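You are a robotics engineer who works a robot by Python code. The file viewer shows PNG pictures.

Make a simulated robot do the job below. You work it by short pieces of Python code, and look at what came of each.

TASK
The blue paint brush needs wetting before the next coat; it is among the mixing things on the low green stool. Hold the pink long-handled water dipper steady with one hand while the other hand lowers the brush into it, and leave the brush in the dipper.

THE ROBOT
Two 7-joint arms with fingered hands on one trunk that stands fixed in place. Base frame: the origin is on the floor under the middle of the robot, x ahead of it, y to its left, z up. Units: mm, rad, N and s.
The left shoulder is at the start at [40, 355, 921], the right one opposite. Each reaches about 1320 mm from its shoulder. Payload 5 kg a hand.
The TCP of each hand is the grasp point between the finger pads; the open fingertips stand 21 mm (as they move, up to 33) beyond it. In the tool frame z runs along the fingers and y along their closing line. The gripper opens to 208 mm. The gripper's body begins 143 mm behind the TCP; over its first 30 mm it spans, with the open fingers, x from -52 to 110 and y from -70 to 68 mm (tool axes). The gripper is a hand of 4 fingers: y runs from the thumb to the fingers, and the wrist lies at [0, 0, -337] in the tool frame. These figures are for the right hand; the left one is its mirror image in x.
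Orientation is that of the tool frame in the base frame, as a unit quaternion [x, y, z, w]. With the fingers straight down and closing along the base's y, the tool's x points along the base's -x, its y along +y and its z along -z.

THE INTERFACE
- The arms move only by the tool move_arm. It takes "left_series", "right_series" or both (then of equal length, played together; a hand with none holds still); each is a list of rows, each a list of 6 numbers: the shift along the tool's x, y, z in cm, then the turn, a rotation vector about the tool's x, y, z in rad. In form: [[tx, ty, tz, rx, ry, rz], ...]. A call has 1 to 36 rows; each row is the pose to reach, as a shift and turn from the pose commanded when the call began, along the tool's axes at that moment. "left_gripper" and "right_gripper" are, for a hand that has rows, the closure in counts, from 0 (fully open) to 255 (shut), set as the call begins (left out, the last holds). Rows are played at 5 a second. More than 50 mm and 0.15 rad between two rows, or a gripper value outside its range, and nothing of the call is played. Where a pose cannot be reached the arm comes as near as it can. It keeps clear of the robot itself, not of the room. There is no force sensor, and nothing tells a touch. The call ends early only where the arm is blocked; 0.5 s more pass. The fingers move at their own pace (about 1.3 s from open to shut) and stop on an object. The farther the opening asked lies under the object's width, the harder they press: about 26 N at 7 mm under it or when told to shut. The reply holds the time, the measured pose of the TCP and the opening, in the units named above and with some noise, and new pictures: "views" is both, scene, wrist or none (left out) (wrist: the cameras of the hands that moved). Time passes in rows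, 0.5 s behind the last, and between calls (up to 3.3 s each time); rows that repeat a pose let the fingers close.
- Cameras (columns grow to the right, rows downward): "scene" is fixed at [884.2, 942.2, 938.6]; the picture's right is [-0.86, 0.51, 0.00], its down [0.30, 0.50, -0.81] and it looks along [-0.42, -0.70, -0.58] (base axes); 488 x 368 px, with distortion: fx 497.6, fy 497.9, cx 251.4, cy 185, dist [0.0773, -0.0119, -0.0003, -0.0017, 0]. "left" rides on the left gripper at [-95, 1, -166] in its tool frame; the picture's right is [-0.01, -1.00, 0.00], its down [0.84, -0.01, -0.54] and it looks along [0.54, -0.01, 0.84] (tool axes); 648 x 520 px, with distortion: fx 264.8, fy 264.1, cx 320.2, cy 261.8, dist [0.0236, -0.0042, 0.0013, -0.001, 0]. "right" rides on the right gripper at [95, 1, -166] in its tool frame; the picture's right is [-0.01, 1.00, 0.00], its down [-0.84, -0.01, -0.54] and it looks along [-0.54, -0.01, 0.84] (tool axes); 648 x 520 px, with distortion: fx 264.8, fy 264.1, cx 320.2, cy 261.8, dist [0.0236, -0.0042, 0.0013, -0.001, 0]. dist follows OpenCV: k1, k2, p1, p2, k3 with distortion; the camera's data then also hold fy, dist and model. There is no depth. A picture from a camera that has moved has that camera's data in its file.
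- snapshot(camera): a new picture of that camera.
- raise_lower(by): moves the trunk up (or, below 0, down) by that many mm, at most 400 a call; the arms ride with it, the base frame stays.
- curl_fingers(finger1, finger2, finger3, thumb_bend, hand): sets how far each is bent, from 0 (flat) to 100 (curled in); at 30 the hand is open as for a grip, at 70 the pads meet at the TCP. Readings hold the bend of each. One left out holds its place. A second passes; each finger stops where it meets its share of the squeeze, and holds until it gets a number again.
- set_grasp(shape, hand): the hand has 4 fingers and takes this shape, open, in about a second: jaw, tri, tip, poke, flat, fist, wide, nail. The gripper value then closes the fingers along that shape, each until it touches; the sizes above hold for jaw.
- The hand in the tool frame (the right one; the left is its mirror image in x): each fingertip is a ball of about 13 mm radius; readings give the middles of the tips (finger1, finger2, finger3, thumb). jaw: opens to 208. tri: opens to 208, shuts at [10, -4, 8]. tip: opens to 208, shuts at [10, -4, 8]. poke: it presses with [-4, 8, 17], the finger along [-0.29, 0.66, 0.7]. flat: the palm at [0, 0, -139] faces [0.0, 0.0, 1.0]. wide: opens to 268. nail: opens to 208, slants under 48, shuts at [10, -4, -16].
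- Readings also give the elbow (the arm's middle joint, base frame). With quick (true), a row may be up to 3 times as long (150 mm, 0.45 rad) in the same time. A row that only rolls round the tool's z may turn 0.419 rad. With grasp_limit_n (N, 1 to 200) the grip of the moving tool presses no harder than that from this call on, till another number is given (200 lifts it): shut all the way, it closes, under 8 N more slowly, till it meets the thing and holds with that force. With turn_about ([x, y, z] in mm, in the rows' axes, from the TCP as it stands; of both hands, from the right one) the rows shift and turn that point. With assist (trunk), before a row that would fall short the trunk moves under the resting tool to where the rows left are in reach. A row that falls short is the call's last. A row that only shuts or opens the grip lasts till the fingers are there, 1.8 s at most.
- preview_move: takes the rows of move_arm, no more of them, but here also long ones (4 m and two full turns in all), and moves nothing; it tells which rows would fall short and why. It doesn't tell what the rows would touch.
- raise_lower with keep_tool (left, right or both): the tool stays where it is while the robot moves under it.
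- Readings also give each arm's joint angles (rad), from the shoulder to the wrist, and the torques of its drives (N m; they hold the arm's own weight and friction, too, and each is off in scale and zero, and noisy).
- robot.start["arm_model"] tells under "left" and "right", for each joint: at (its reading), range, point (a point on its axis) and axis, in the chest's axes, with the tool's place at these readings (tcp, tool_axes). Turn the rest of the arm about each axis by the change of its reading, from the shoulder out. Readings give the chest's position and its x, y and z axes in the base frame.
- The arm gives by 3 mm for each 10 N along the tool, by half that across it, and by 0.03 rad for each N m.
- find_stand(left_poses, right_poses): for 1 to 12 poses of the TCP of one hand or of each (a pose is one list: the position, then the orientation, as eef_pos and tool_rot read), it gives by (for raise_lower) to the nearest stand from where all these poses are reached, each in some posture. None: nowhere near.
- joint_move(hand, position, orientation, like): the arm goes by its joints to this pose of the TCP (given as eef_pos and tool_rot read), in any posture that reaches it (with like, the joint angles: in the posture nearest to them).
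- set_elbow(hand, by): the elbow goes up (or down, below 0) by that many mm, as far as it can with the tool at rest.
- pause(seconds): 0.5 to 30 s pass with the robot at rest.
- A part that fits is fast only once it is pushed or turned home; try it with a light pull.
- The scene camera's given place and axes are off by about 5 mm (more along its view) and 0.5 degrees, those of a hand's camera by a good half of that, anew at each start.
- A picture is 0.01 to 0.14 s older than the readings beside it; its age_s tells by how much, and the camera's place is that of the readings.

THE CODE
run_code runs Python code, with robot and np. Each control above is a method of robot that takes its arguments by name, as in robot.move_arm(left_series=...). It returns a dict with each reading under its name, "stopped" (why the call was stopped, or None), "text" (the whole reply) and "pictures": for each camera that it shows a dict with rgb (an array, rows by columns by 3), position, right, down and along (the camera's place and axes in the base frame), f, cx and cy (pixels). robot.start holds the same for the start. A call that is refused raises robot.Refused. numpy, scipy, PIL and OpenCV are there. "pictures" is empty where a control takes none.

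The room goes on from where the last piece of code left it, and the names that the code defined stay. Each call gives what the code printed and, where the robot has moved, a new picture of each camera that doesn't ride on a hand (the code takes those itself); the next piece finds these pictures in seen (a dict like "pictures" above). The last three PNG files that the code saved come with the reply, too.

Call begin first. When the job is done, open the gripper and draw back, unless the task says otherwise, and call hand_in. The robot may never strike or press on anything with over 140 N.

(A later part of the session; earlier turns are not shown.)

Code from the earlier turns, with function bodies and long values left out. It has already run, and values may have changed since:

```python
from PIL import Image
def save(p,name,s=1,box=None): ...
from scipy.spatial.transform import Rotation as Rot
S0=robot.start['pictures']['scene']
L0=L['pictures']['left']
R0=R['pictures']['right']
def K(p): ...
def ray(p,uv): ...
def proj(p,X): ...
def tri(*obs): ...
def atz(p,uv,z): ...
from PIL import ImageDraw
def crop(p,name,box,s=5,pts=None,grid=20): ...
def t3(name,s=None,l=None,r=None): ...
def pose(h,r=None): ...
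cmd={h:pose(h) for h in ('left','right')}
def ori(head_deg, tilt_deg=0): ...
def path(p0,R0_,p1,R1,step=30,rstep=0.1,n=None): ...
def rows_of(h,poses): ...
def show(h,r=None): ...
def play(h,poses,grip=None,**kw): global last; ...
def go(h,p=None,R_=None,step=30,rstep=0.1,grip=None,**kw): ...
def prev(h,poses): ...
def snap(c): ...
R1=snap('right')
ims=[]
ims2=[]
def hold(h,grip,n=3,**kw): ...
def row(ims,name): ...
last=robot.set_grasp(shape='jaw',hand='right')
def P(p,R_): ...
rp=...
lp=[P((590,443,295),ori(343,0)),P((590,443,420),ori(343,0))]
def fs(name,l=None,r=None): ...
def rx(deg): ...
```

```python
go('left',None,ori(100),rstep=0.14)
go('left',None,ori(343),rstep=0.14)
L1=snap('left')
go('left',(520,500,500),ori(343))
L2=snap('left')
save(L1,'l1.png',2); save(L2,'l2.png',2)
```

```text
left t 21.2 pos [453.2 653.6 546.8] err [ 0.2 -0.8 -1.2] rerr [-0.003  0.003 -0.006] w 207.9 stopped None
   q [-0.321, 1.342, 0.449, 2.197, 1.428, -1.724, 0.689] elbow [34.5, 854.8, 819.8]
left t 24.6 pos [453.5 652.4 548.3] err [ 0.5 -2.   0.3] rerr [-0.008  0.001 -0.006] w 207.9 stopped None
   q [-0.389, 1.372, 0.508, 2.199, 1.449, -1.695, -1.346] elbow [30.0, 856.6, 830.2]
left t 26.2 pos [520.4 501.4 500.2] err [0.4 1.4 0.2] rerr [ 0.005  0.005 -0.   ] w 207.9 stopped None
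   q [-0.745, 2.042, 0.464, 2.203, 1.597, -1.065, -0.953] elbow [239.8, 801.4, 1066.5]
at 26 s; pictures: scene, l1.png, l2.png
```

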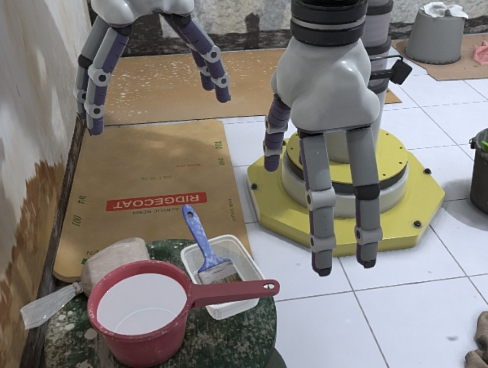

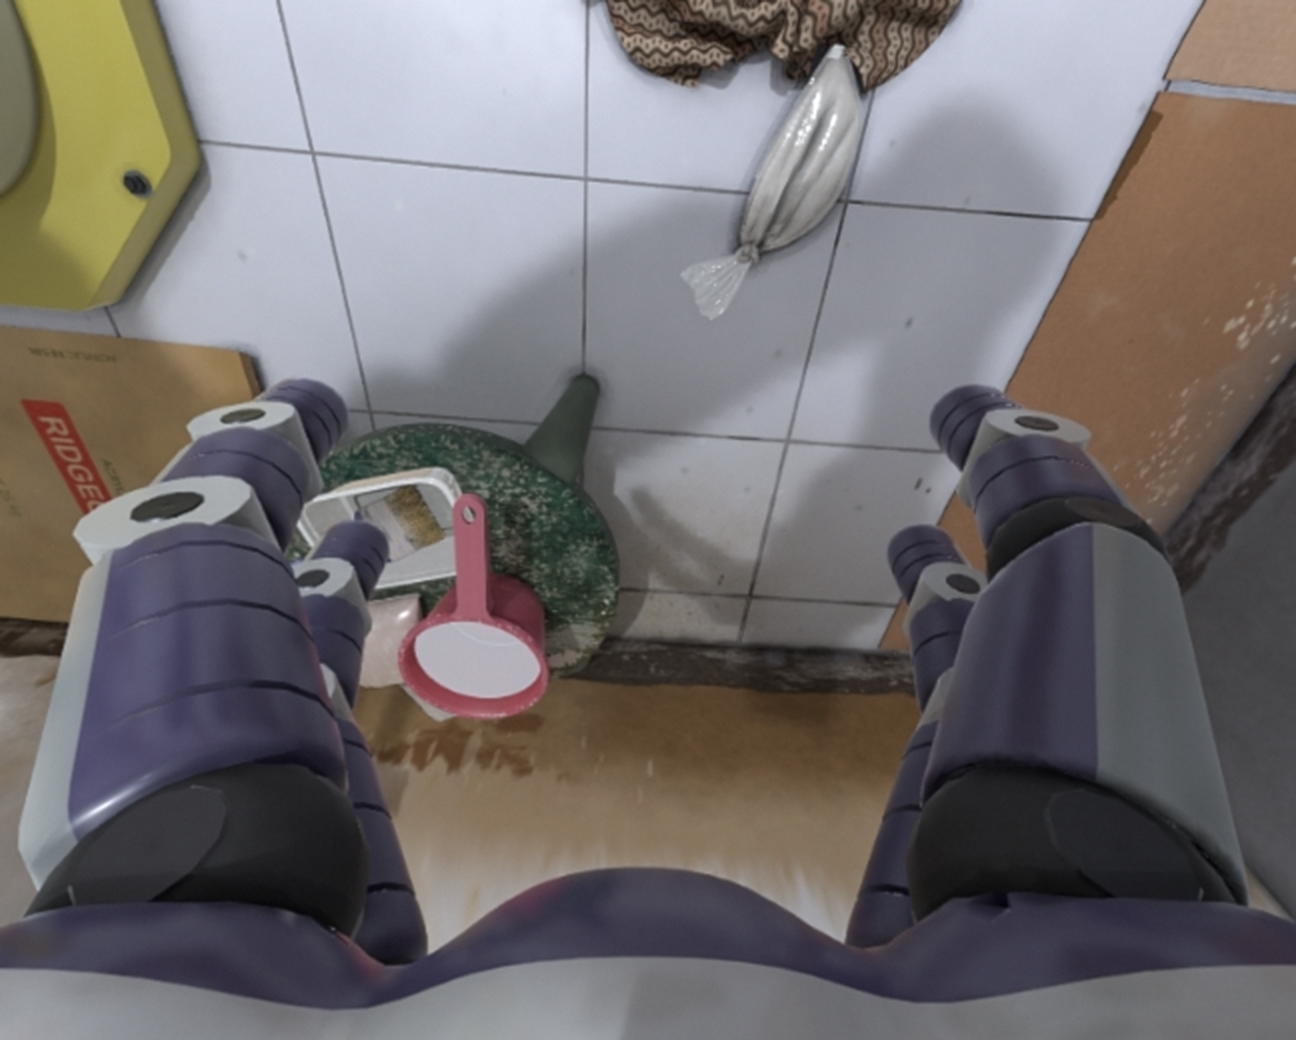

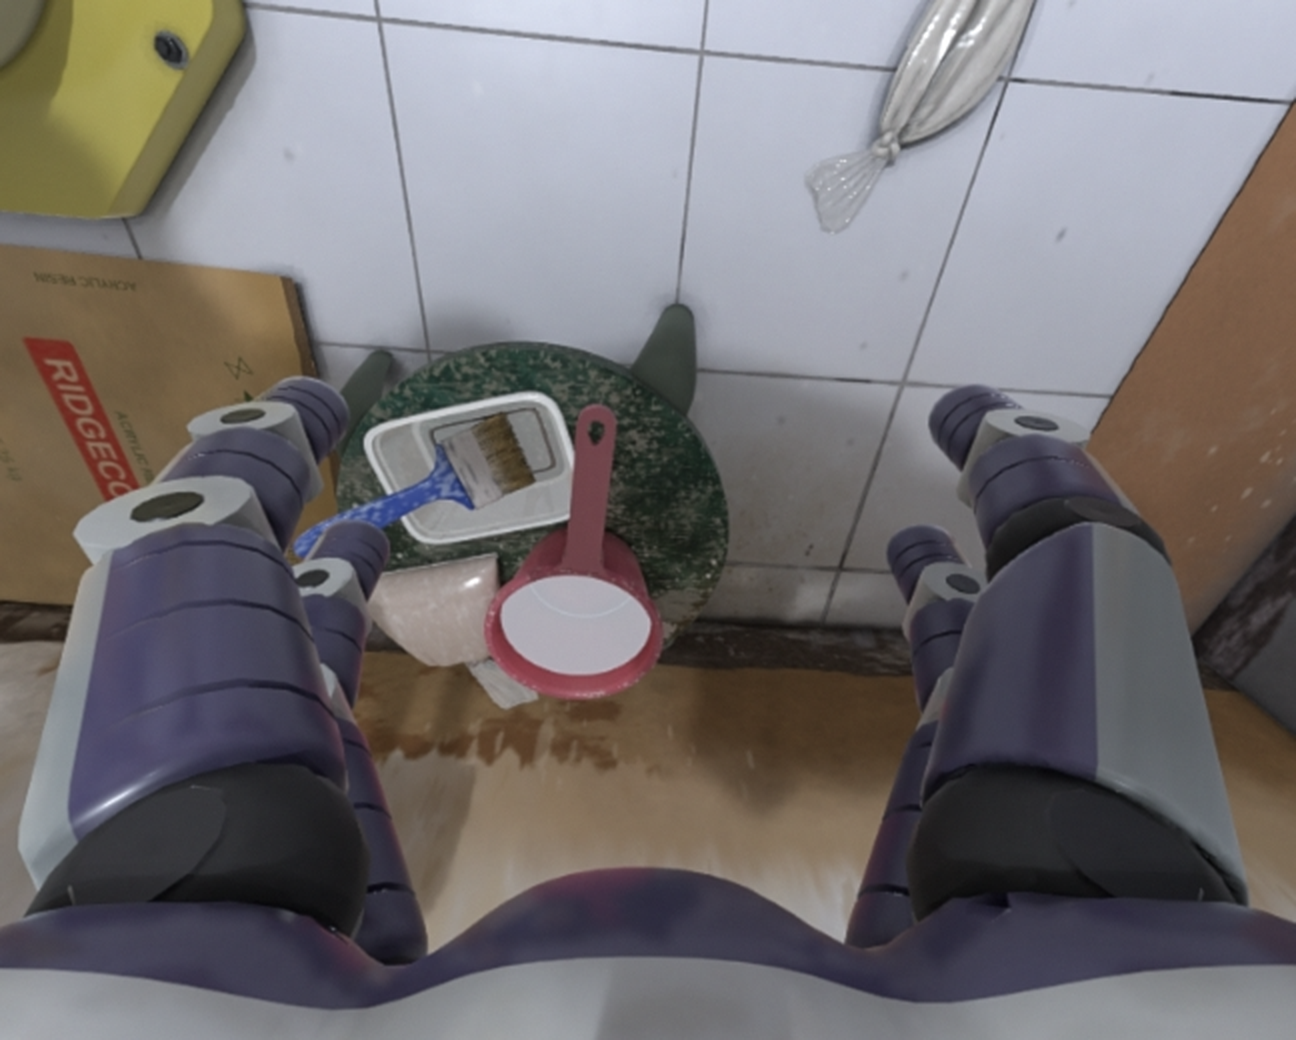

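```python
go('right',(630,200,430),ori(270))
R2=snap('right')
S1=snap('scene')
def along(head_deg,pitch_deg):
    # tool z points along the heading and down by pitch; tool x horizontal, to the right of the heading
    a=np.radians(head_deg);t=np.radians(pitch_deg)
    h=np.array([np.cos(a),np.sin(a),0])
    z=h*np.cos(t)-np.array([0,0,1.])*np.sin(t); x=np.array([np.sin(a),-np.cos(a),0])
    return Rot.from_matrix(np.stack([x,np.cross(z,x),z],1))
prev('right',[((580,120,500),along(90,70)),((561,100,450),along(90,35)),((561,170,315),along(90,35)),((561,211,285),along(90,35)),((561,211,420),along(90,35)),((690,290,480),along(70,55)),((690,290,380),along(70,55)),((690,275,330),along(70,42))])
save(R2,'r.png',2)
```

```text
right t 27.5 pos [630.9 199.2 428. ] err [ 0.9 -0.8 -2. ] rerr [-0.003  0.008  0.   ] w 207.2 stopped None
   q [1.372, -0.119, -1.552, 1.29, -1.841, 1.552, 1.408] elbow [519.2, -255.2, 787.9]
every row is in reach
right fingertips at the last pose, as now bent (base frame): [[693.0, 197.0, 237.0], [639.0, 217.0, 237.0], [693.0, 364.0, 411.0], [747.0, 344.0, 411.0]]
at 27 s; pictures: scene, r.png
```

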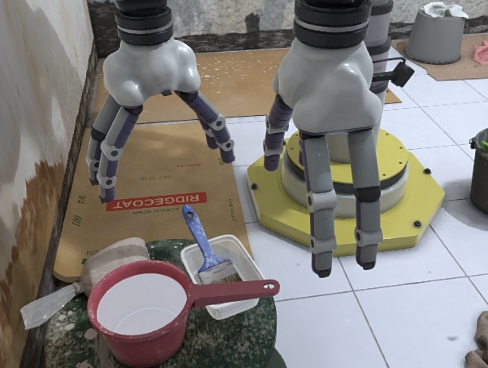

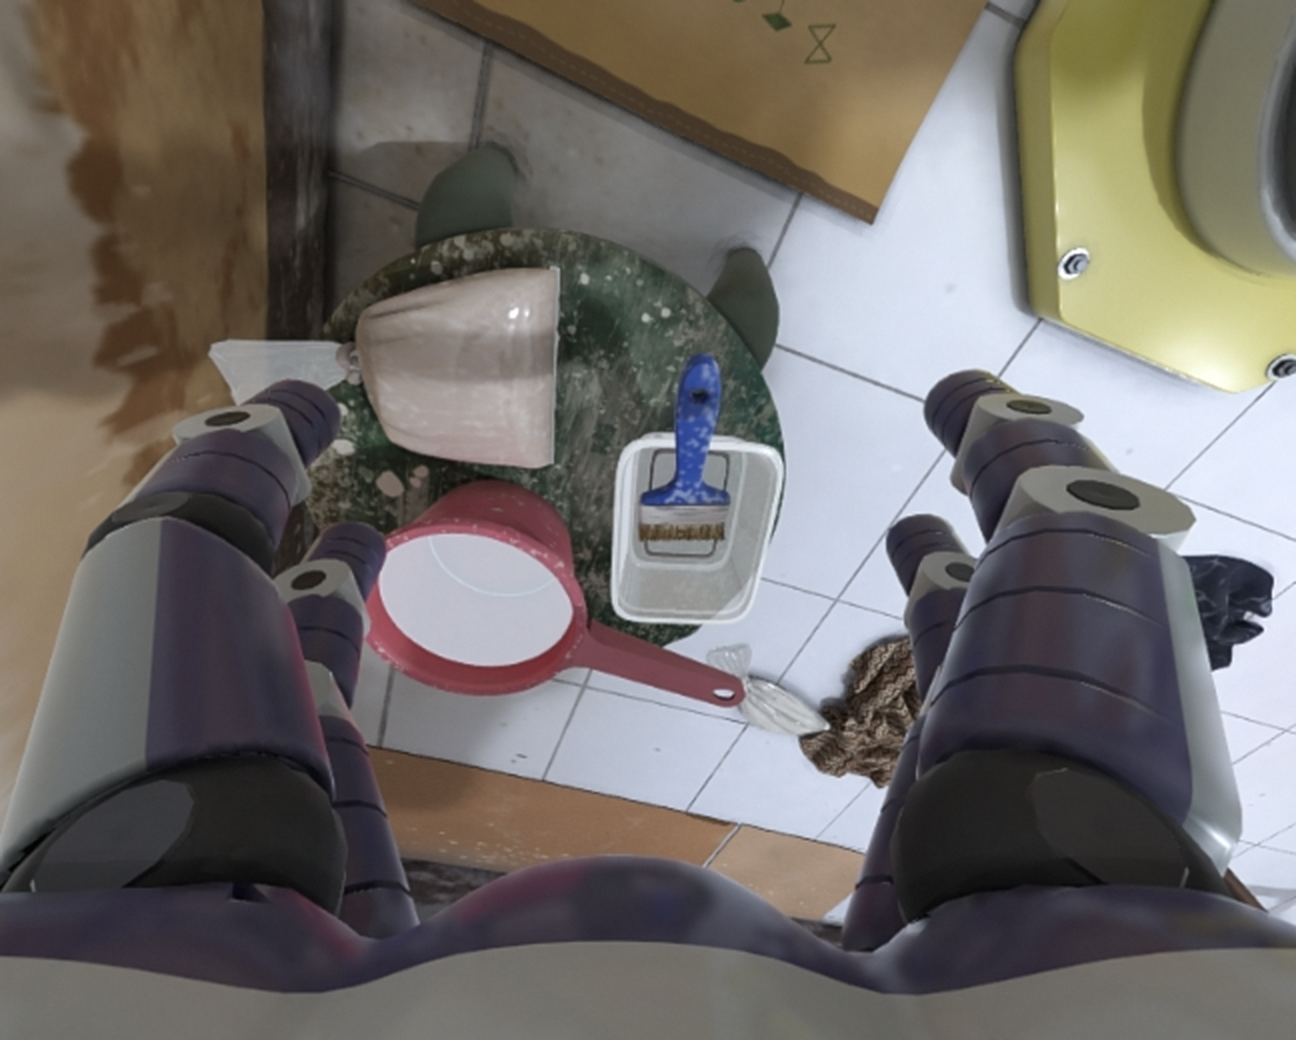

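```python
go('right',(580,110,520),along(90,70))
go('right',(561,40,440),along(90,35))
R3=snap('right')
go('left',(570,370,450),ori(343))
L3=snap('left')
save(R3,'r.png',2); save(L3,'l.png',2)
```

```text
right t 31.4 pos [580.8 109.7 518.2] err [ 0.8 -0.3 -1.8] rerr [ 0.007 -0.001  0.004] w 207.2 stopped None
   q [1.44, 0.312, -1.511, 1.855, -1.752, 1.265, -0.044] elbow [526.8, -475.4, 819.1]
right t 33.2 pos [560.9  40.7 440.4] err [-0.1  0.7  0.4] rerr [ 0.005 -0.004 -0.002] w 207.1 stopped None
   q [1.023, 0.726, -1.421, 1.967, -1.609, 0.618, -0.618] elbow [371.4, -668.9, 685.9]
left t 34.6 pos [568.6 370.  450.5] err [-1.4  0.   0.5] rerr [0.005 0.005 0.002] w 207.9 stopped None
   q [-1.0, 2.375, 0.628, 2.11, 1.607, -0.908, -0.705] elbow [389.5, 694.6, 1080.3]
at 35 s; pictures: scene, r.png, l.png
```

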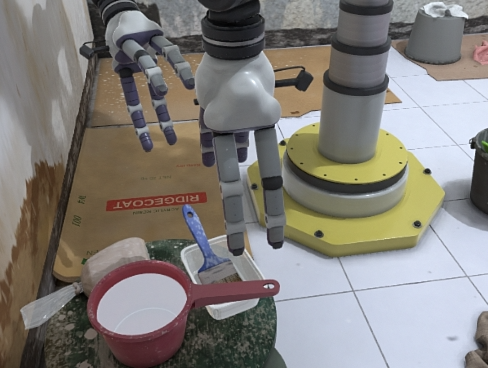

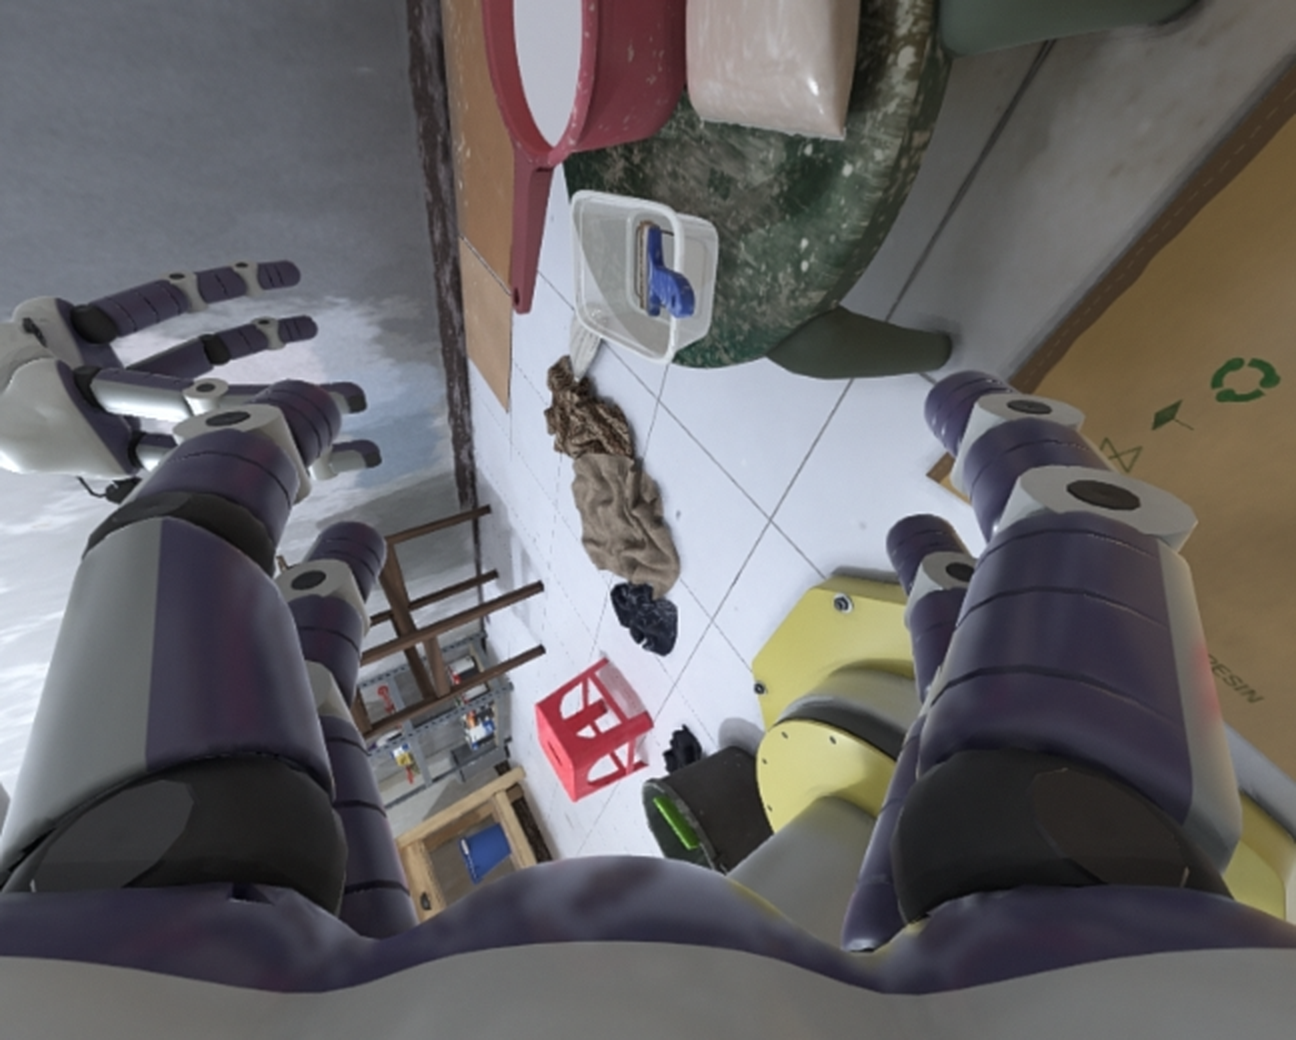

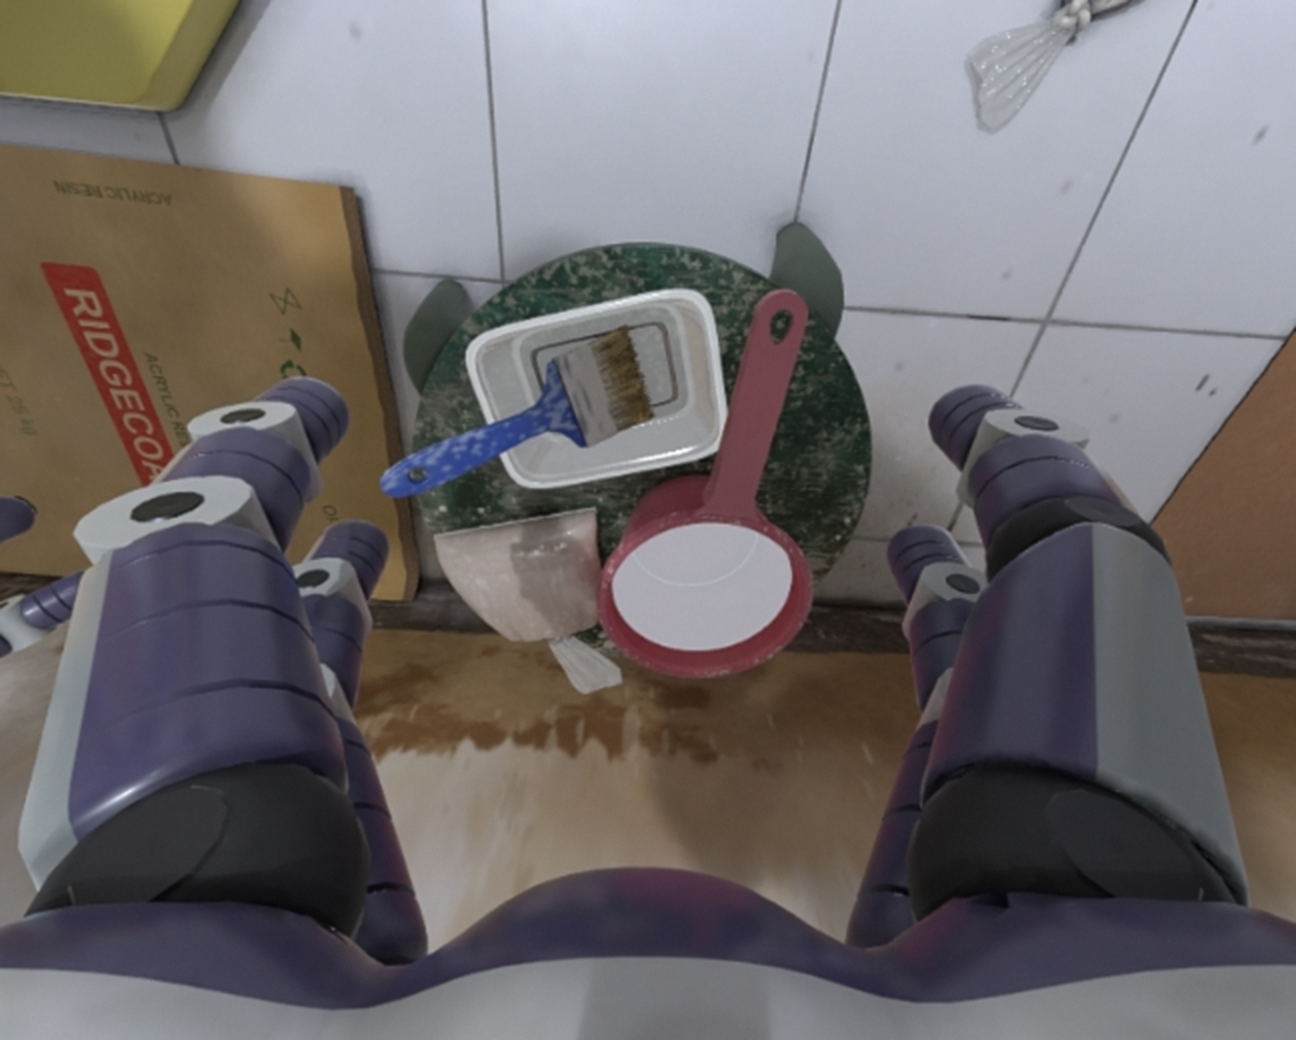

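```python
V=dict(S0=S0,L0=L0,L1=L1,L2=L2,L3=L3,R0=R0,R1=R1,R2=R2,R3=R3)
from scipy.ndimage import map_coordinates, gaussian_filter
def gray(p): return np.asarray(p['rgb']).astype(float).mean(2)
e1=np.array([0.93,-0.366,0]);e1/=np.linalg.norm(e1);e2=np.array([-e1[1],e1[0],0])
A0=np.array([232,335,0.])
def refine_cross(p,uv,X):
    g=gaussian_filter(gray(p),0.6); uv=np.array(uv,float)
    c=proj(p,X)[0]
    lines=[]
    for e in (e1,e2):
        d=proj(p,X+e*10)[0]-c; d/=np.linalg.norm(d); n=np.array([-d[1],d[0]])
        pts=[]
        for s in list(range(-14,-3))+list(range(4,15)):
            o=np.linspace(-3,3,61); q=uv+d*s+o[:,None]*n
            v=map_coordinates(g,[q[:,1],q[:,0]],order=3,mode='nearest'); k=v.argmin()
            if 5<k<55 and min(v[0],v[-1])-v[k]>5: pts.append((s,o[k]))
        if len(pts)<8: return None
        pts=np.array(pts); off=np.median(pts[:,1])
        lines.append((n,n@uv+off))
    return np.linalg.solve(np.array([l[0] for l in lines]),np.array([l[1] for l in lines]))
grid=dict(A=(0,0),B=(0,1),C=(-1,0),D=(0,2),E=(1,0),F=(1,1),G=(1,2),H=(2,2))
def gx(k): return A0+e1*300*grid[k][0]+e2*300*grid[k][1]
man={'L0':dict(A=(754,511),B=(624,373),C=(620,606),F=(818,193),D=(441,178)),
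'L1':dict(A=(313,153),B=(587,178),D=(847,202),E=(371,411),G=(790,441),H=(751,595)),
'L2':dict(A=(379,19),B=(703,51),D=(1004,78),G=(902,382),H=(840,569)),
'L3':dict(E=(503,280),G=(1046,321)),
'R0':dict(A=(1226,202)),'R1':dict(A=(920,409),B=(806,571)),'R2':dict(B=(837,603)),
'R3':dict(A=(770,521),C=(711,621)),'S0':dict(A=(1060,873),C=(1403,829))}
obs=[]
for v,d in man.items():
    s=3 if v=='S0' else 2
    for k,uv in d.items():
        uv=(np.array(uv)+.5)/s-.5
        r=refine_cross(V[v],uv,gx(k))
        print(v,k,uv.round(1),None if r is None else r.round(1),proj(V[v],gx(k))[0].round(1))
        obs.append((v,k,uv if r is None else r))
pts0=dict(bhole=(591,203,286),dhole=(560,455,296),ferA=(626,304,230),ferB=(558,308,233),spot1=(662,146,203),spot2=(621,171,203),spot3=(607,168,203),spot4=(835,299,203))
def sheet(names,pts,name,h=14,s=6):
    W=2*h*s
    o=Image.new('RGB',(W*len(names),W*len(pts)));cent={}
    for j,(k,X) in enumerate(pts.items()):
        for i,v in enumerate(names):
            u=np.round(proj(V[v],X)[0]).astype(int)
            if abs(u).max()>700: continue
            im=Image.fromarray(V[v]['rgb']).crop((u[0]-h,u[1]-h,u[0]+h,u[1]+h)).resize((W,W),Image.BICUBIC)
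            d=ImageDraw.Draw(im); d.text((2,2),f'{v} {k} {u[0]},{u[1]}',fill=(255,255,0))
            c=(h+.5)*s; d.line([(c-3,c),(c+3,c)],fill=(0,255,0)); d.line([(c,c-3),(c,c+3)],fill=(0,255,0))
            o.paste(im,(i*W,j*W)); cent[(v,k)]=(u,(i*W+c,j*W+c))
    o.save(name); return cent
cent=sheet(list(V),pts0,'sheet.png')
```

```text
L0 A [376.8 255.2] [376.  255.1] [377.7 256.7]
L0 B [311.8 186.2] [311.3 185.8] [314.7 185.2]
L0 C [309.8 302.8] [307.7 302.9] [307.6 303.6]
L0 F [408.8  96.2] None [413.1  98.9]
L0 D [220.2  88.8] [219.4  87.1] [224.4  82.5]
L1 A [156.2  76.2] [155.8  75.9] [153.1  75.1]
L1 B [293.2  88.8] [292.4  89.1] [290.6  90.7]
L1 D [423.2 100.8] [422.8 100.2] [421.  104.2]
L1 E [185.2 205.2] [184.7 205.4] [181.  205.5]
L1 G [394.8 220.2] [393.2 220.1] [390.6 223.4]
L1 H [375.2 297.2] [374.4 297.8] [371.  300.9]
L2 A [189.2   9.2] [189.1   9.3] [186.7   4.5]
L2 B [351.2  25.2] [350.5  25.8] [350.1  26.6]
L2 D [501.8  38.8] [503.4  39.1] [503.1  45. ]
L2 G [450.8 190.8] [450.8 191.3] [447.8 195.8]
L2 H [419.8 284.2] [419.3 284.1] [414.5 288. ]
L3 E [251.2 139.8] [250.9 140.6] [246.2 137.7]
L3 G [522.8 160.2] [522.5 160.4] [518.1 164.7]
R0 A [612.8 100.8] [612.6  99.9] [577.8 -29.3]
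R1 A [459.8 204.2] [458.9 204.9] [463.8 203.4]
R1 B [402.8 285.2] [404.7 285.2] [407.1 284.6]
R2 B [418.2 301.2] [417.9 299.6] [421.1 299.1]
R3 A [384.8 260.2] [384.7 259.6] [387.6 262.3]
R3 C [355.2 310.2] [355.6 309.7] [357.1 311.3]
S0 A [353.  290.7] [352.8 290.6] [352.4 293.4]
S0 C [467.3 276. ] [466.9 276. ] [466.9 280. ]
at 35 s; pictures: sheet.png
```

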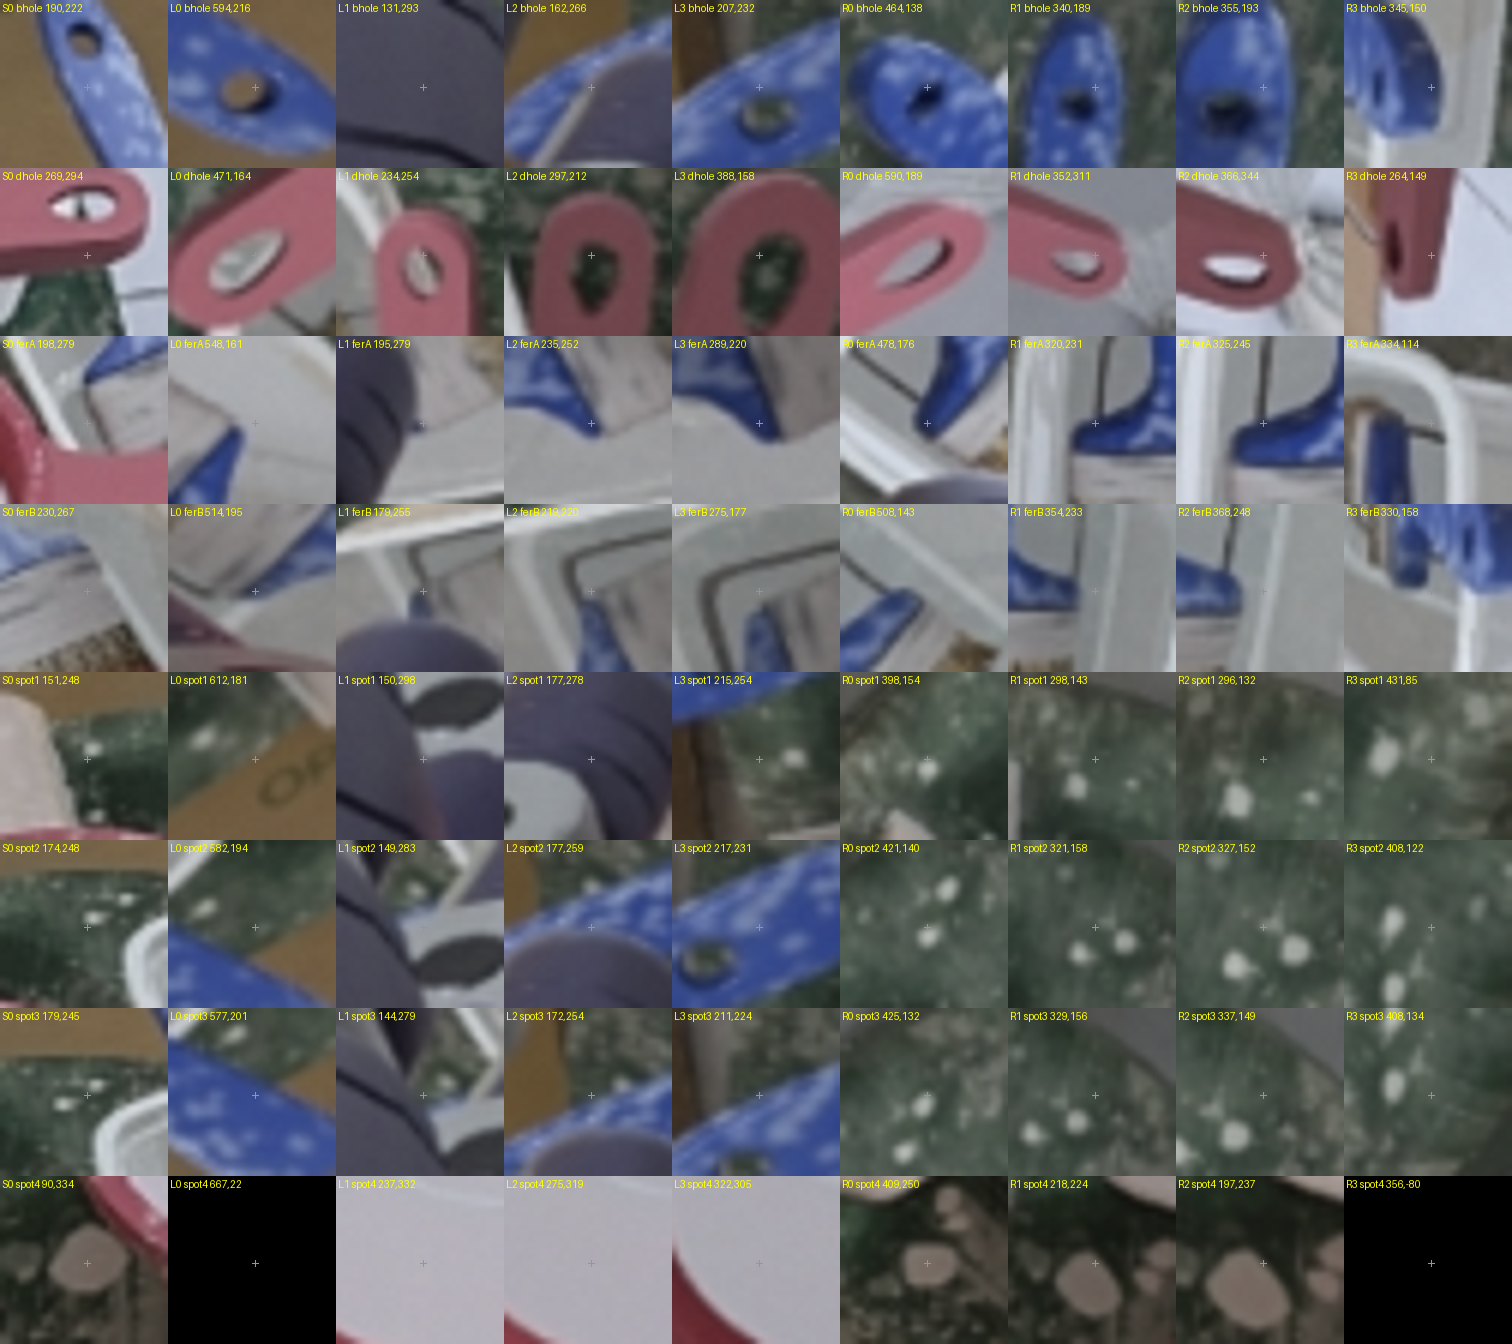

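```python
obs=[(v,('B' if (v,k)==('R0','A') else k),uv) for v,k,uv in obs if (v,k)!=('L0','F')]
pick={'bhole':dict(S0=(85,40),L0=(249,92),L3=(768,115),R0=(925,97),R1=(1077,105),R2=(1229,114),R3=(1381,85)),
'dhole':dict(S0=(83,204),L0=(248,261),L1=(421,268),L2=(594,276),L3=(772,275),R0=(915,262),R1=(1075,262),R2=(1235,267),R3=(1393,249)),
'ferA':dict(S0=(85,384),L0=(240,426),L2=(604,434),L3=(780,441),R0=(925,437),R1=(1073,447),R2=(1233,461)),
'ferB':dict(L2=(598,597),L3=(770,608),R0=(923,598),R1=(1077,607),R2=(1240,613)),
'spot1':dict(S0=(92,748),L0=(204,739),L3=(794,758),R0=(927,769),R1=(1076,786),R2=(1237,801),R3=(1384,755)),
'spot2':dict(S0=(94,917),L0=(206,908),L1=(416,890),R0=(927,936),R1=(1079,952),R2=(1234,965),R3=(1393,921)),
'spot3':dict(S0=(96,1085),R0=(924,1106),R1=(1077,1121),R2=(1235,1136),R3=(1394,1086)),
'spot4':dict(S0=(88,1259),R0=(929,1265),R1=(1087,1284),R2=(1246,1291))}
for k,d in pick.items():
    for v,xy in d.items():
        u,c=cent[(v,k)]; obs.append((v,k,u+(np.array(xy)-np.array(c))/6))
from scipy.optimize import least_squares
def corr(p,m):
    Rm=np.stack([p['right'],p['down'],p['along']],1).astype(float)
    U,_,Vt=np.linalg.svd(Rm);Rm=U@Vt
    q=dict(p); q['position']=np.array(p['position'])+Rm@m[:3]
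    R2_=Rm@Rot.from_rotvec(m[3:6]).as_matrix()
    q['right'],q['down'],q['along']=R2_.T
    return q
def BA(V,obs,pts0):
    names=list(V);pk=list(pts0)
    def unpack(x):
        M=dict(S=x[0:6],L=x[6:12],R=x[12:18]); g=x[18:22]
        D=x[22:22+6*len(names)].reshape(-1,6); X=x[22+6*len(names):].reshape(-1,3)
        return M,g,D,X
    def f(x,full=False):
        M,g,D,X=unpack(x)
        C={v:corr(V[v],M[v[0]]+D[i]) for i,v in enumerate(names)}
        a=np.array([np.cos(g[2]),np.sin(g[2]),0]);b=np.array([-a[1],a[0],0])
        PP={k:np.array([g[0],g[1],0])+g[3]*(a*i+b*j) for k,(i,j) in grid.items()}
        PP.update(dict(zip(pk,X)))
        r=[(proj(C[v],PP[k])[0]-uv)/0.5 for v,k,uv in obs]
        if full: return M,g,D,PP,C,r
        pr=[M['S']/np.r_[5,5,8,[.009]*3],M['L']/np.r_[3,3,4,[.005]*3],M['R']/np.r_[3,3,4,[.005]*3],(D/np.r_[[.6]*3,[.002]*3]).ravel()]
        return np.concatenate(r+pr)
    x0=np.r_[np.zeros(18),232,335,-0.375,300,np.zeros(6*len(names)),np.array([pts0[k] for k in pk],float).ravel()]
    s=least_squares(f,x0,loss='soft_l1',f_scale=2,x_scale='jac')
    return f(s.x,True)
M,g,D,PP,C,res=BA(V,obs,pts0)
np.set_printoptions(suppress=True,precision=4,linewidth=150)
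print(M,g);print(D.round(3))
for k in pts0: print(k,PP[k].round(1))
print('rms px',np.sqrt(np.mean(np.square(res)))*.5)
for (v,k,uv),r in zip(obs,res):
    if np.linalg.norm(r)>2: print(v,k,r*.5)
```

```text
{'S': array([ 4.9458,  6.8484,  5.5216, -0.0056, -0.0049, -0.0043]), 'L': array([-0.832 , -1.425 , -3.1206, -0.0008,  0.0042,  0.0029]), 'R': array([ 3.8439, -1.0123, -2.3249, -0.0046,  0.0038, -0.0009])} [236.54   339.8009  -0.3531 298.2839]
[[ 0.064  0.082  0.029 -0.    -0.    -0.   ]
 [ 0.092 -0.113 -0.09   0.    -0.     0.001]
 [ 0.068  0.194  0.236 -0.002  0.002 -0.007]
 [ 0.084  0.245 -0.476 -0.    -0.     0.002]
 [-0.283 -0.394  0.24   0.002 -0.001  0.001]
 [ 0.004  0.173  0.006 -0.001 -0.     0.001]
 [ 0.03   0.112 -0.079 -0.     0.    -0.002]
 [ 0.267 -0.229 -0.114  0.     0.002  0.001]
 [-0.166 -0.098  0.136 -0.    -0.001  0.   ]]
bhole [591.7 205.9 292.9]
dhole [561.  457.2 302.1]
ferA [627.1 310.2 237.4]
ferB [557.7 311.9 238.1]
spot1 [663.5 154.8 198.5]
spot2 [621.5 180.2 198.4]
spot3 [607.6 177.3 198.4]
spot4 [837.3 311.  198.6]
rms px 0.4957715323774201
L1 spot2 [4.0204 3.7836]
at 35 s; pictures: none, as the robot has not moved
```

```python
def cs(c): return corr(snap(c),M[c[0].upper()])
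crop(C['L3'],'l.png',(180,130,420,350),6,grid=10)
crop(C['R3'],'r.png',(230,0,440,200),7,grid=10)
crop(C['R2'],'r2.png',(170,160,400,365),6,grid=10)
```

```text
at 35 s; pictures: l.png, r.png, r2.png
```

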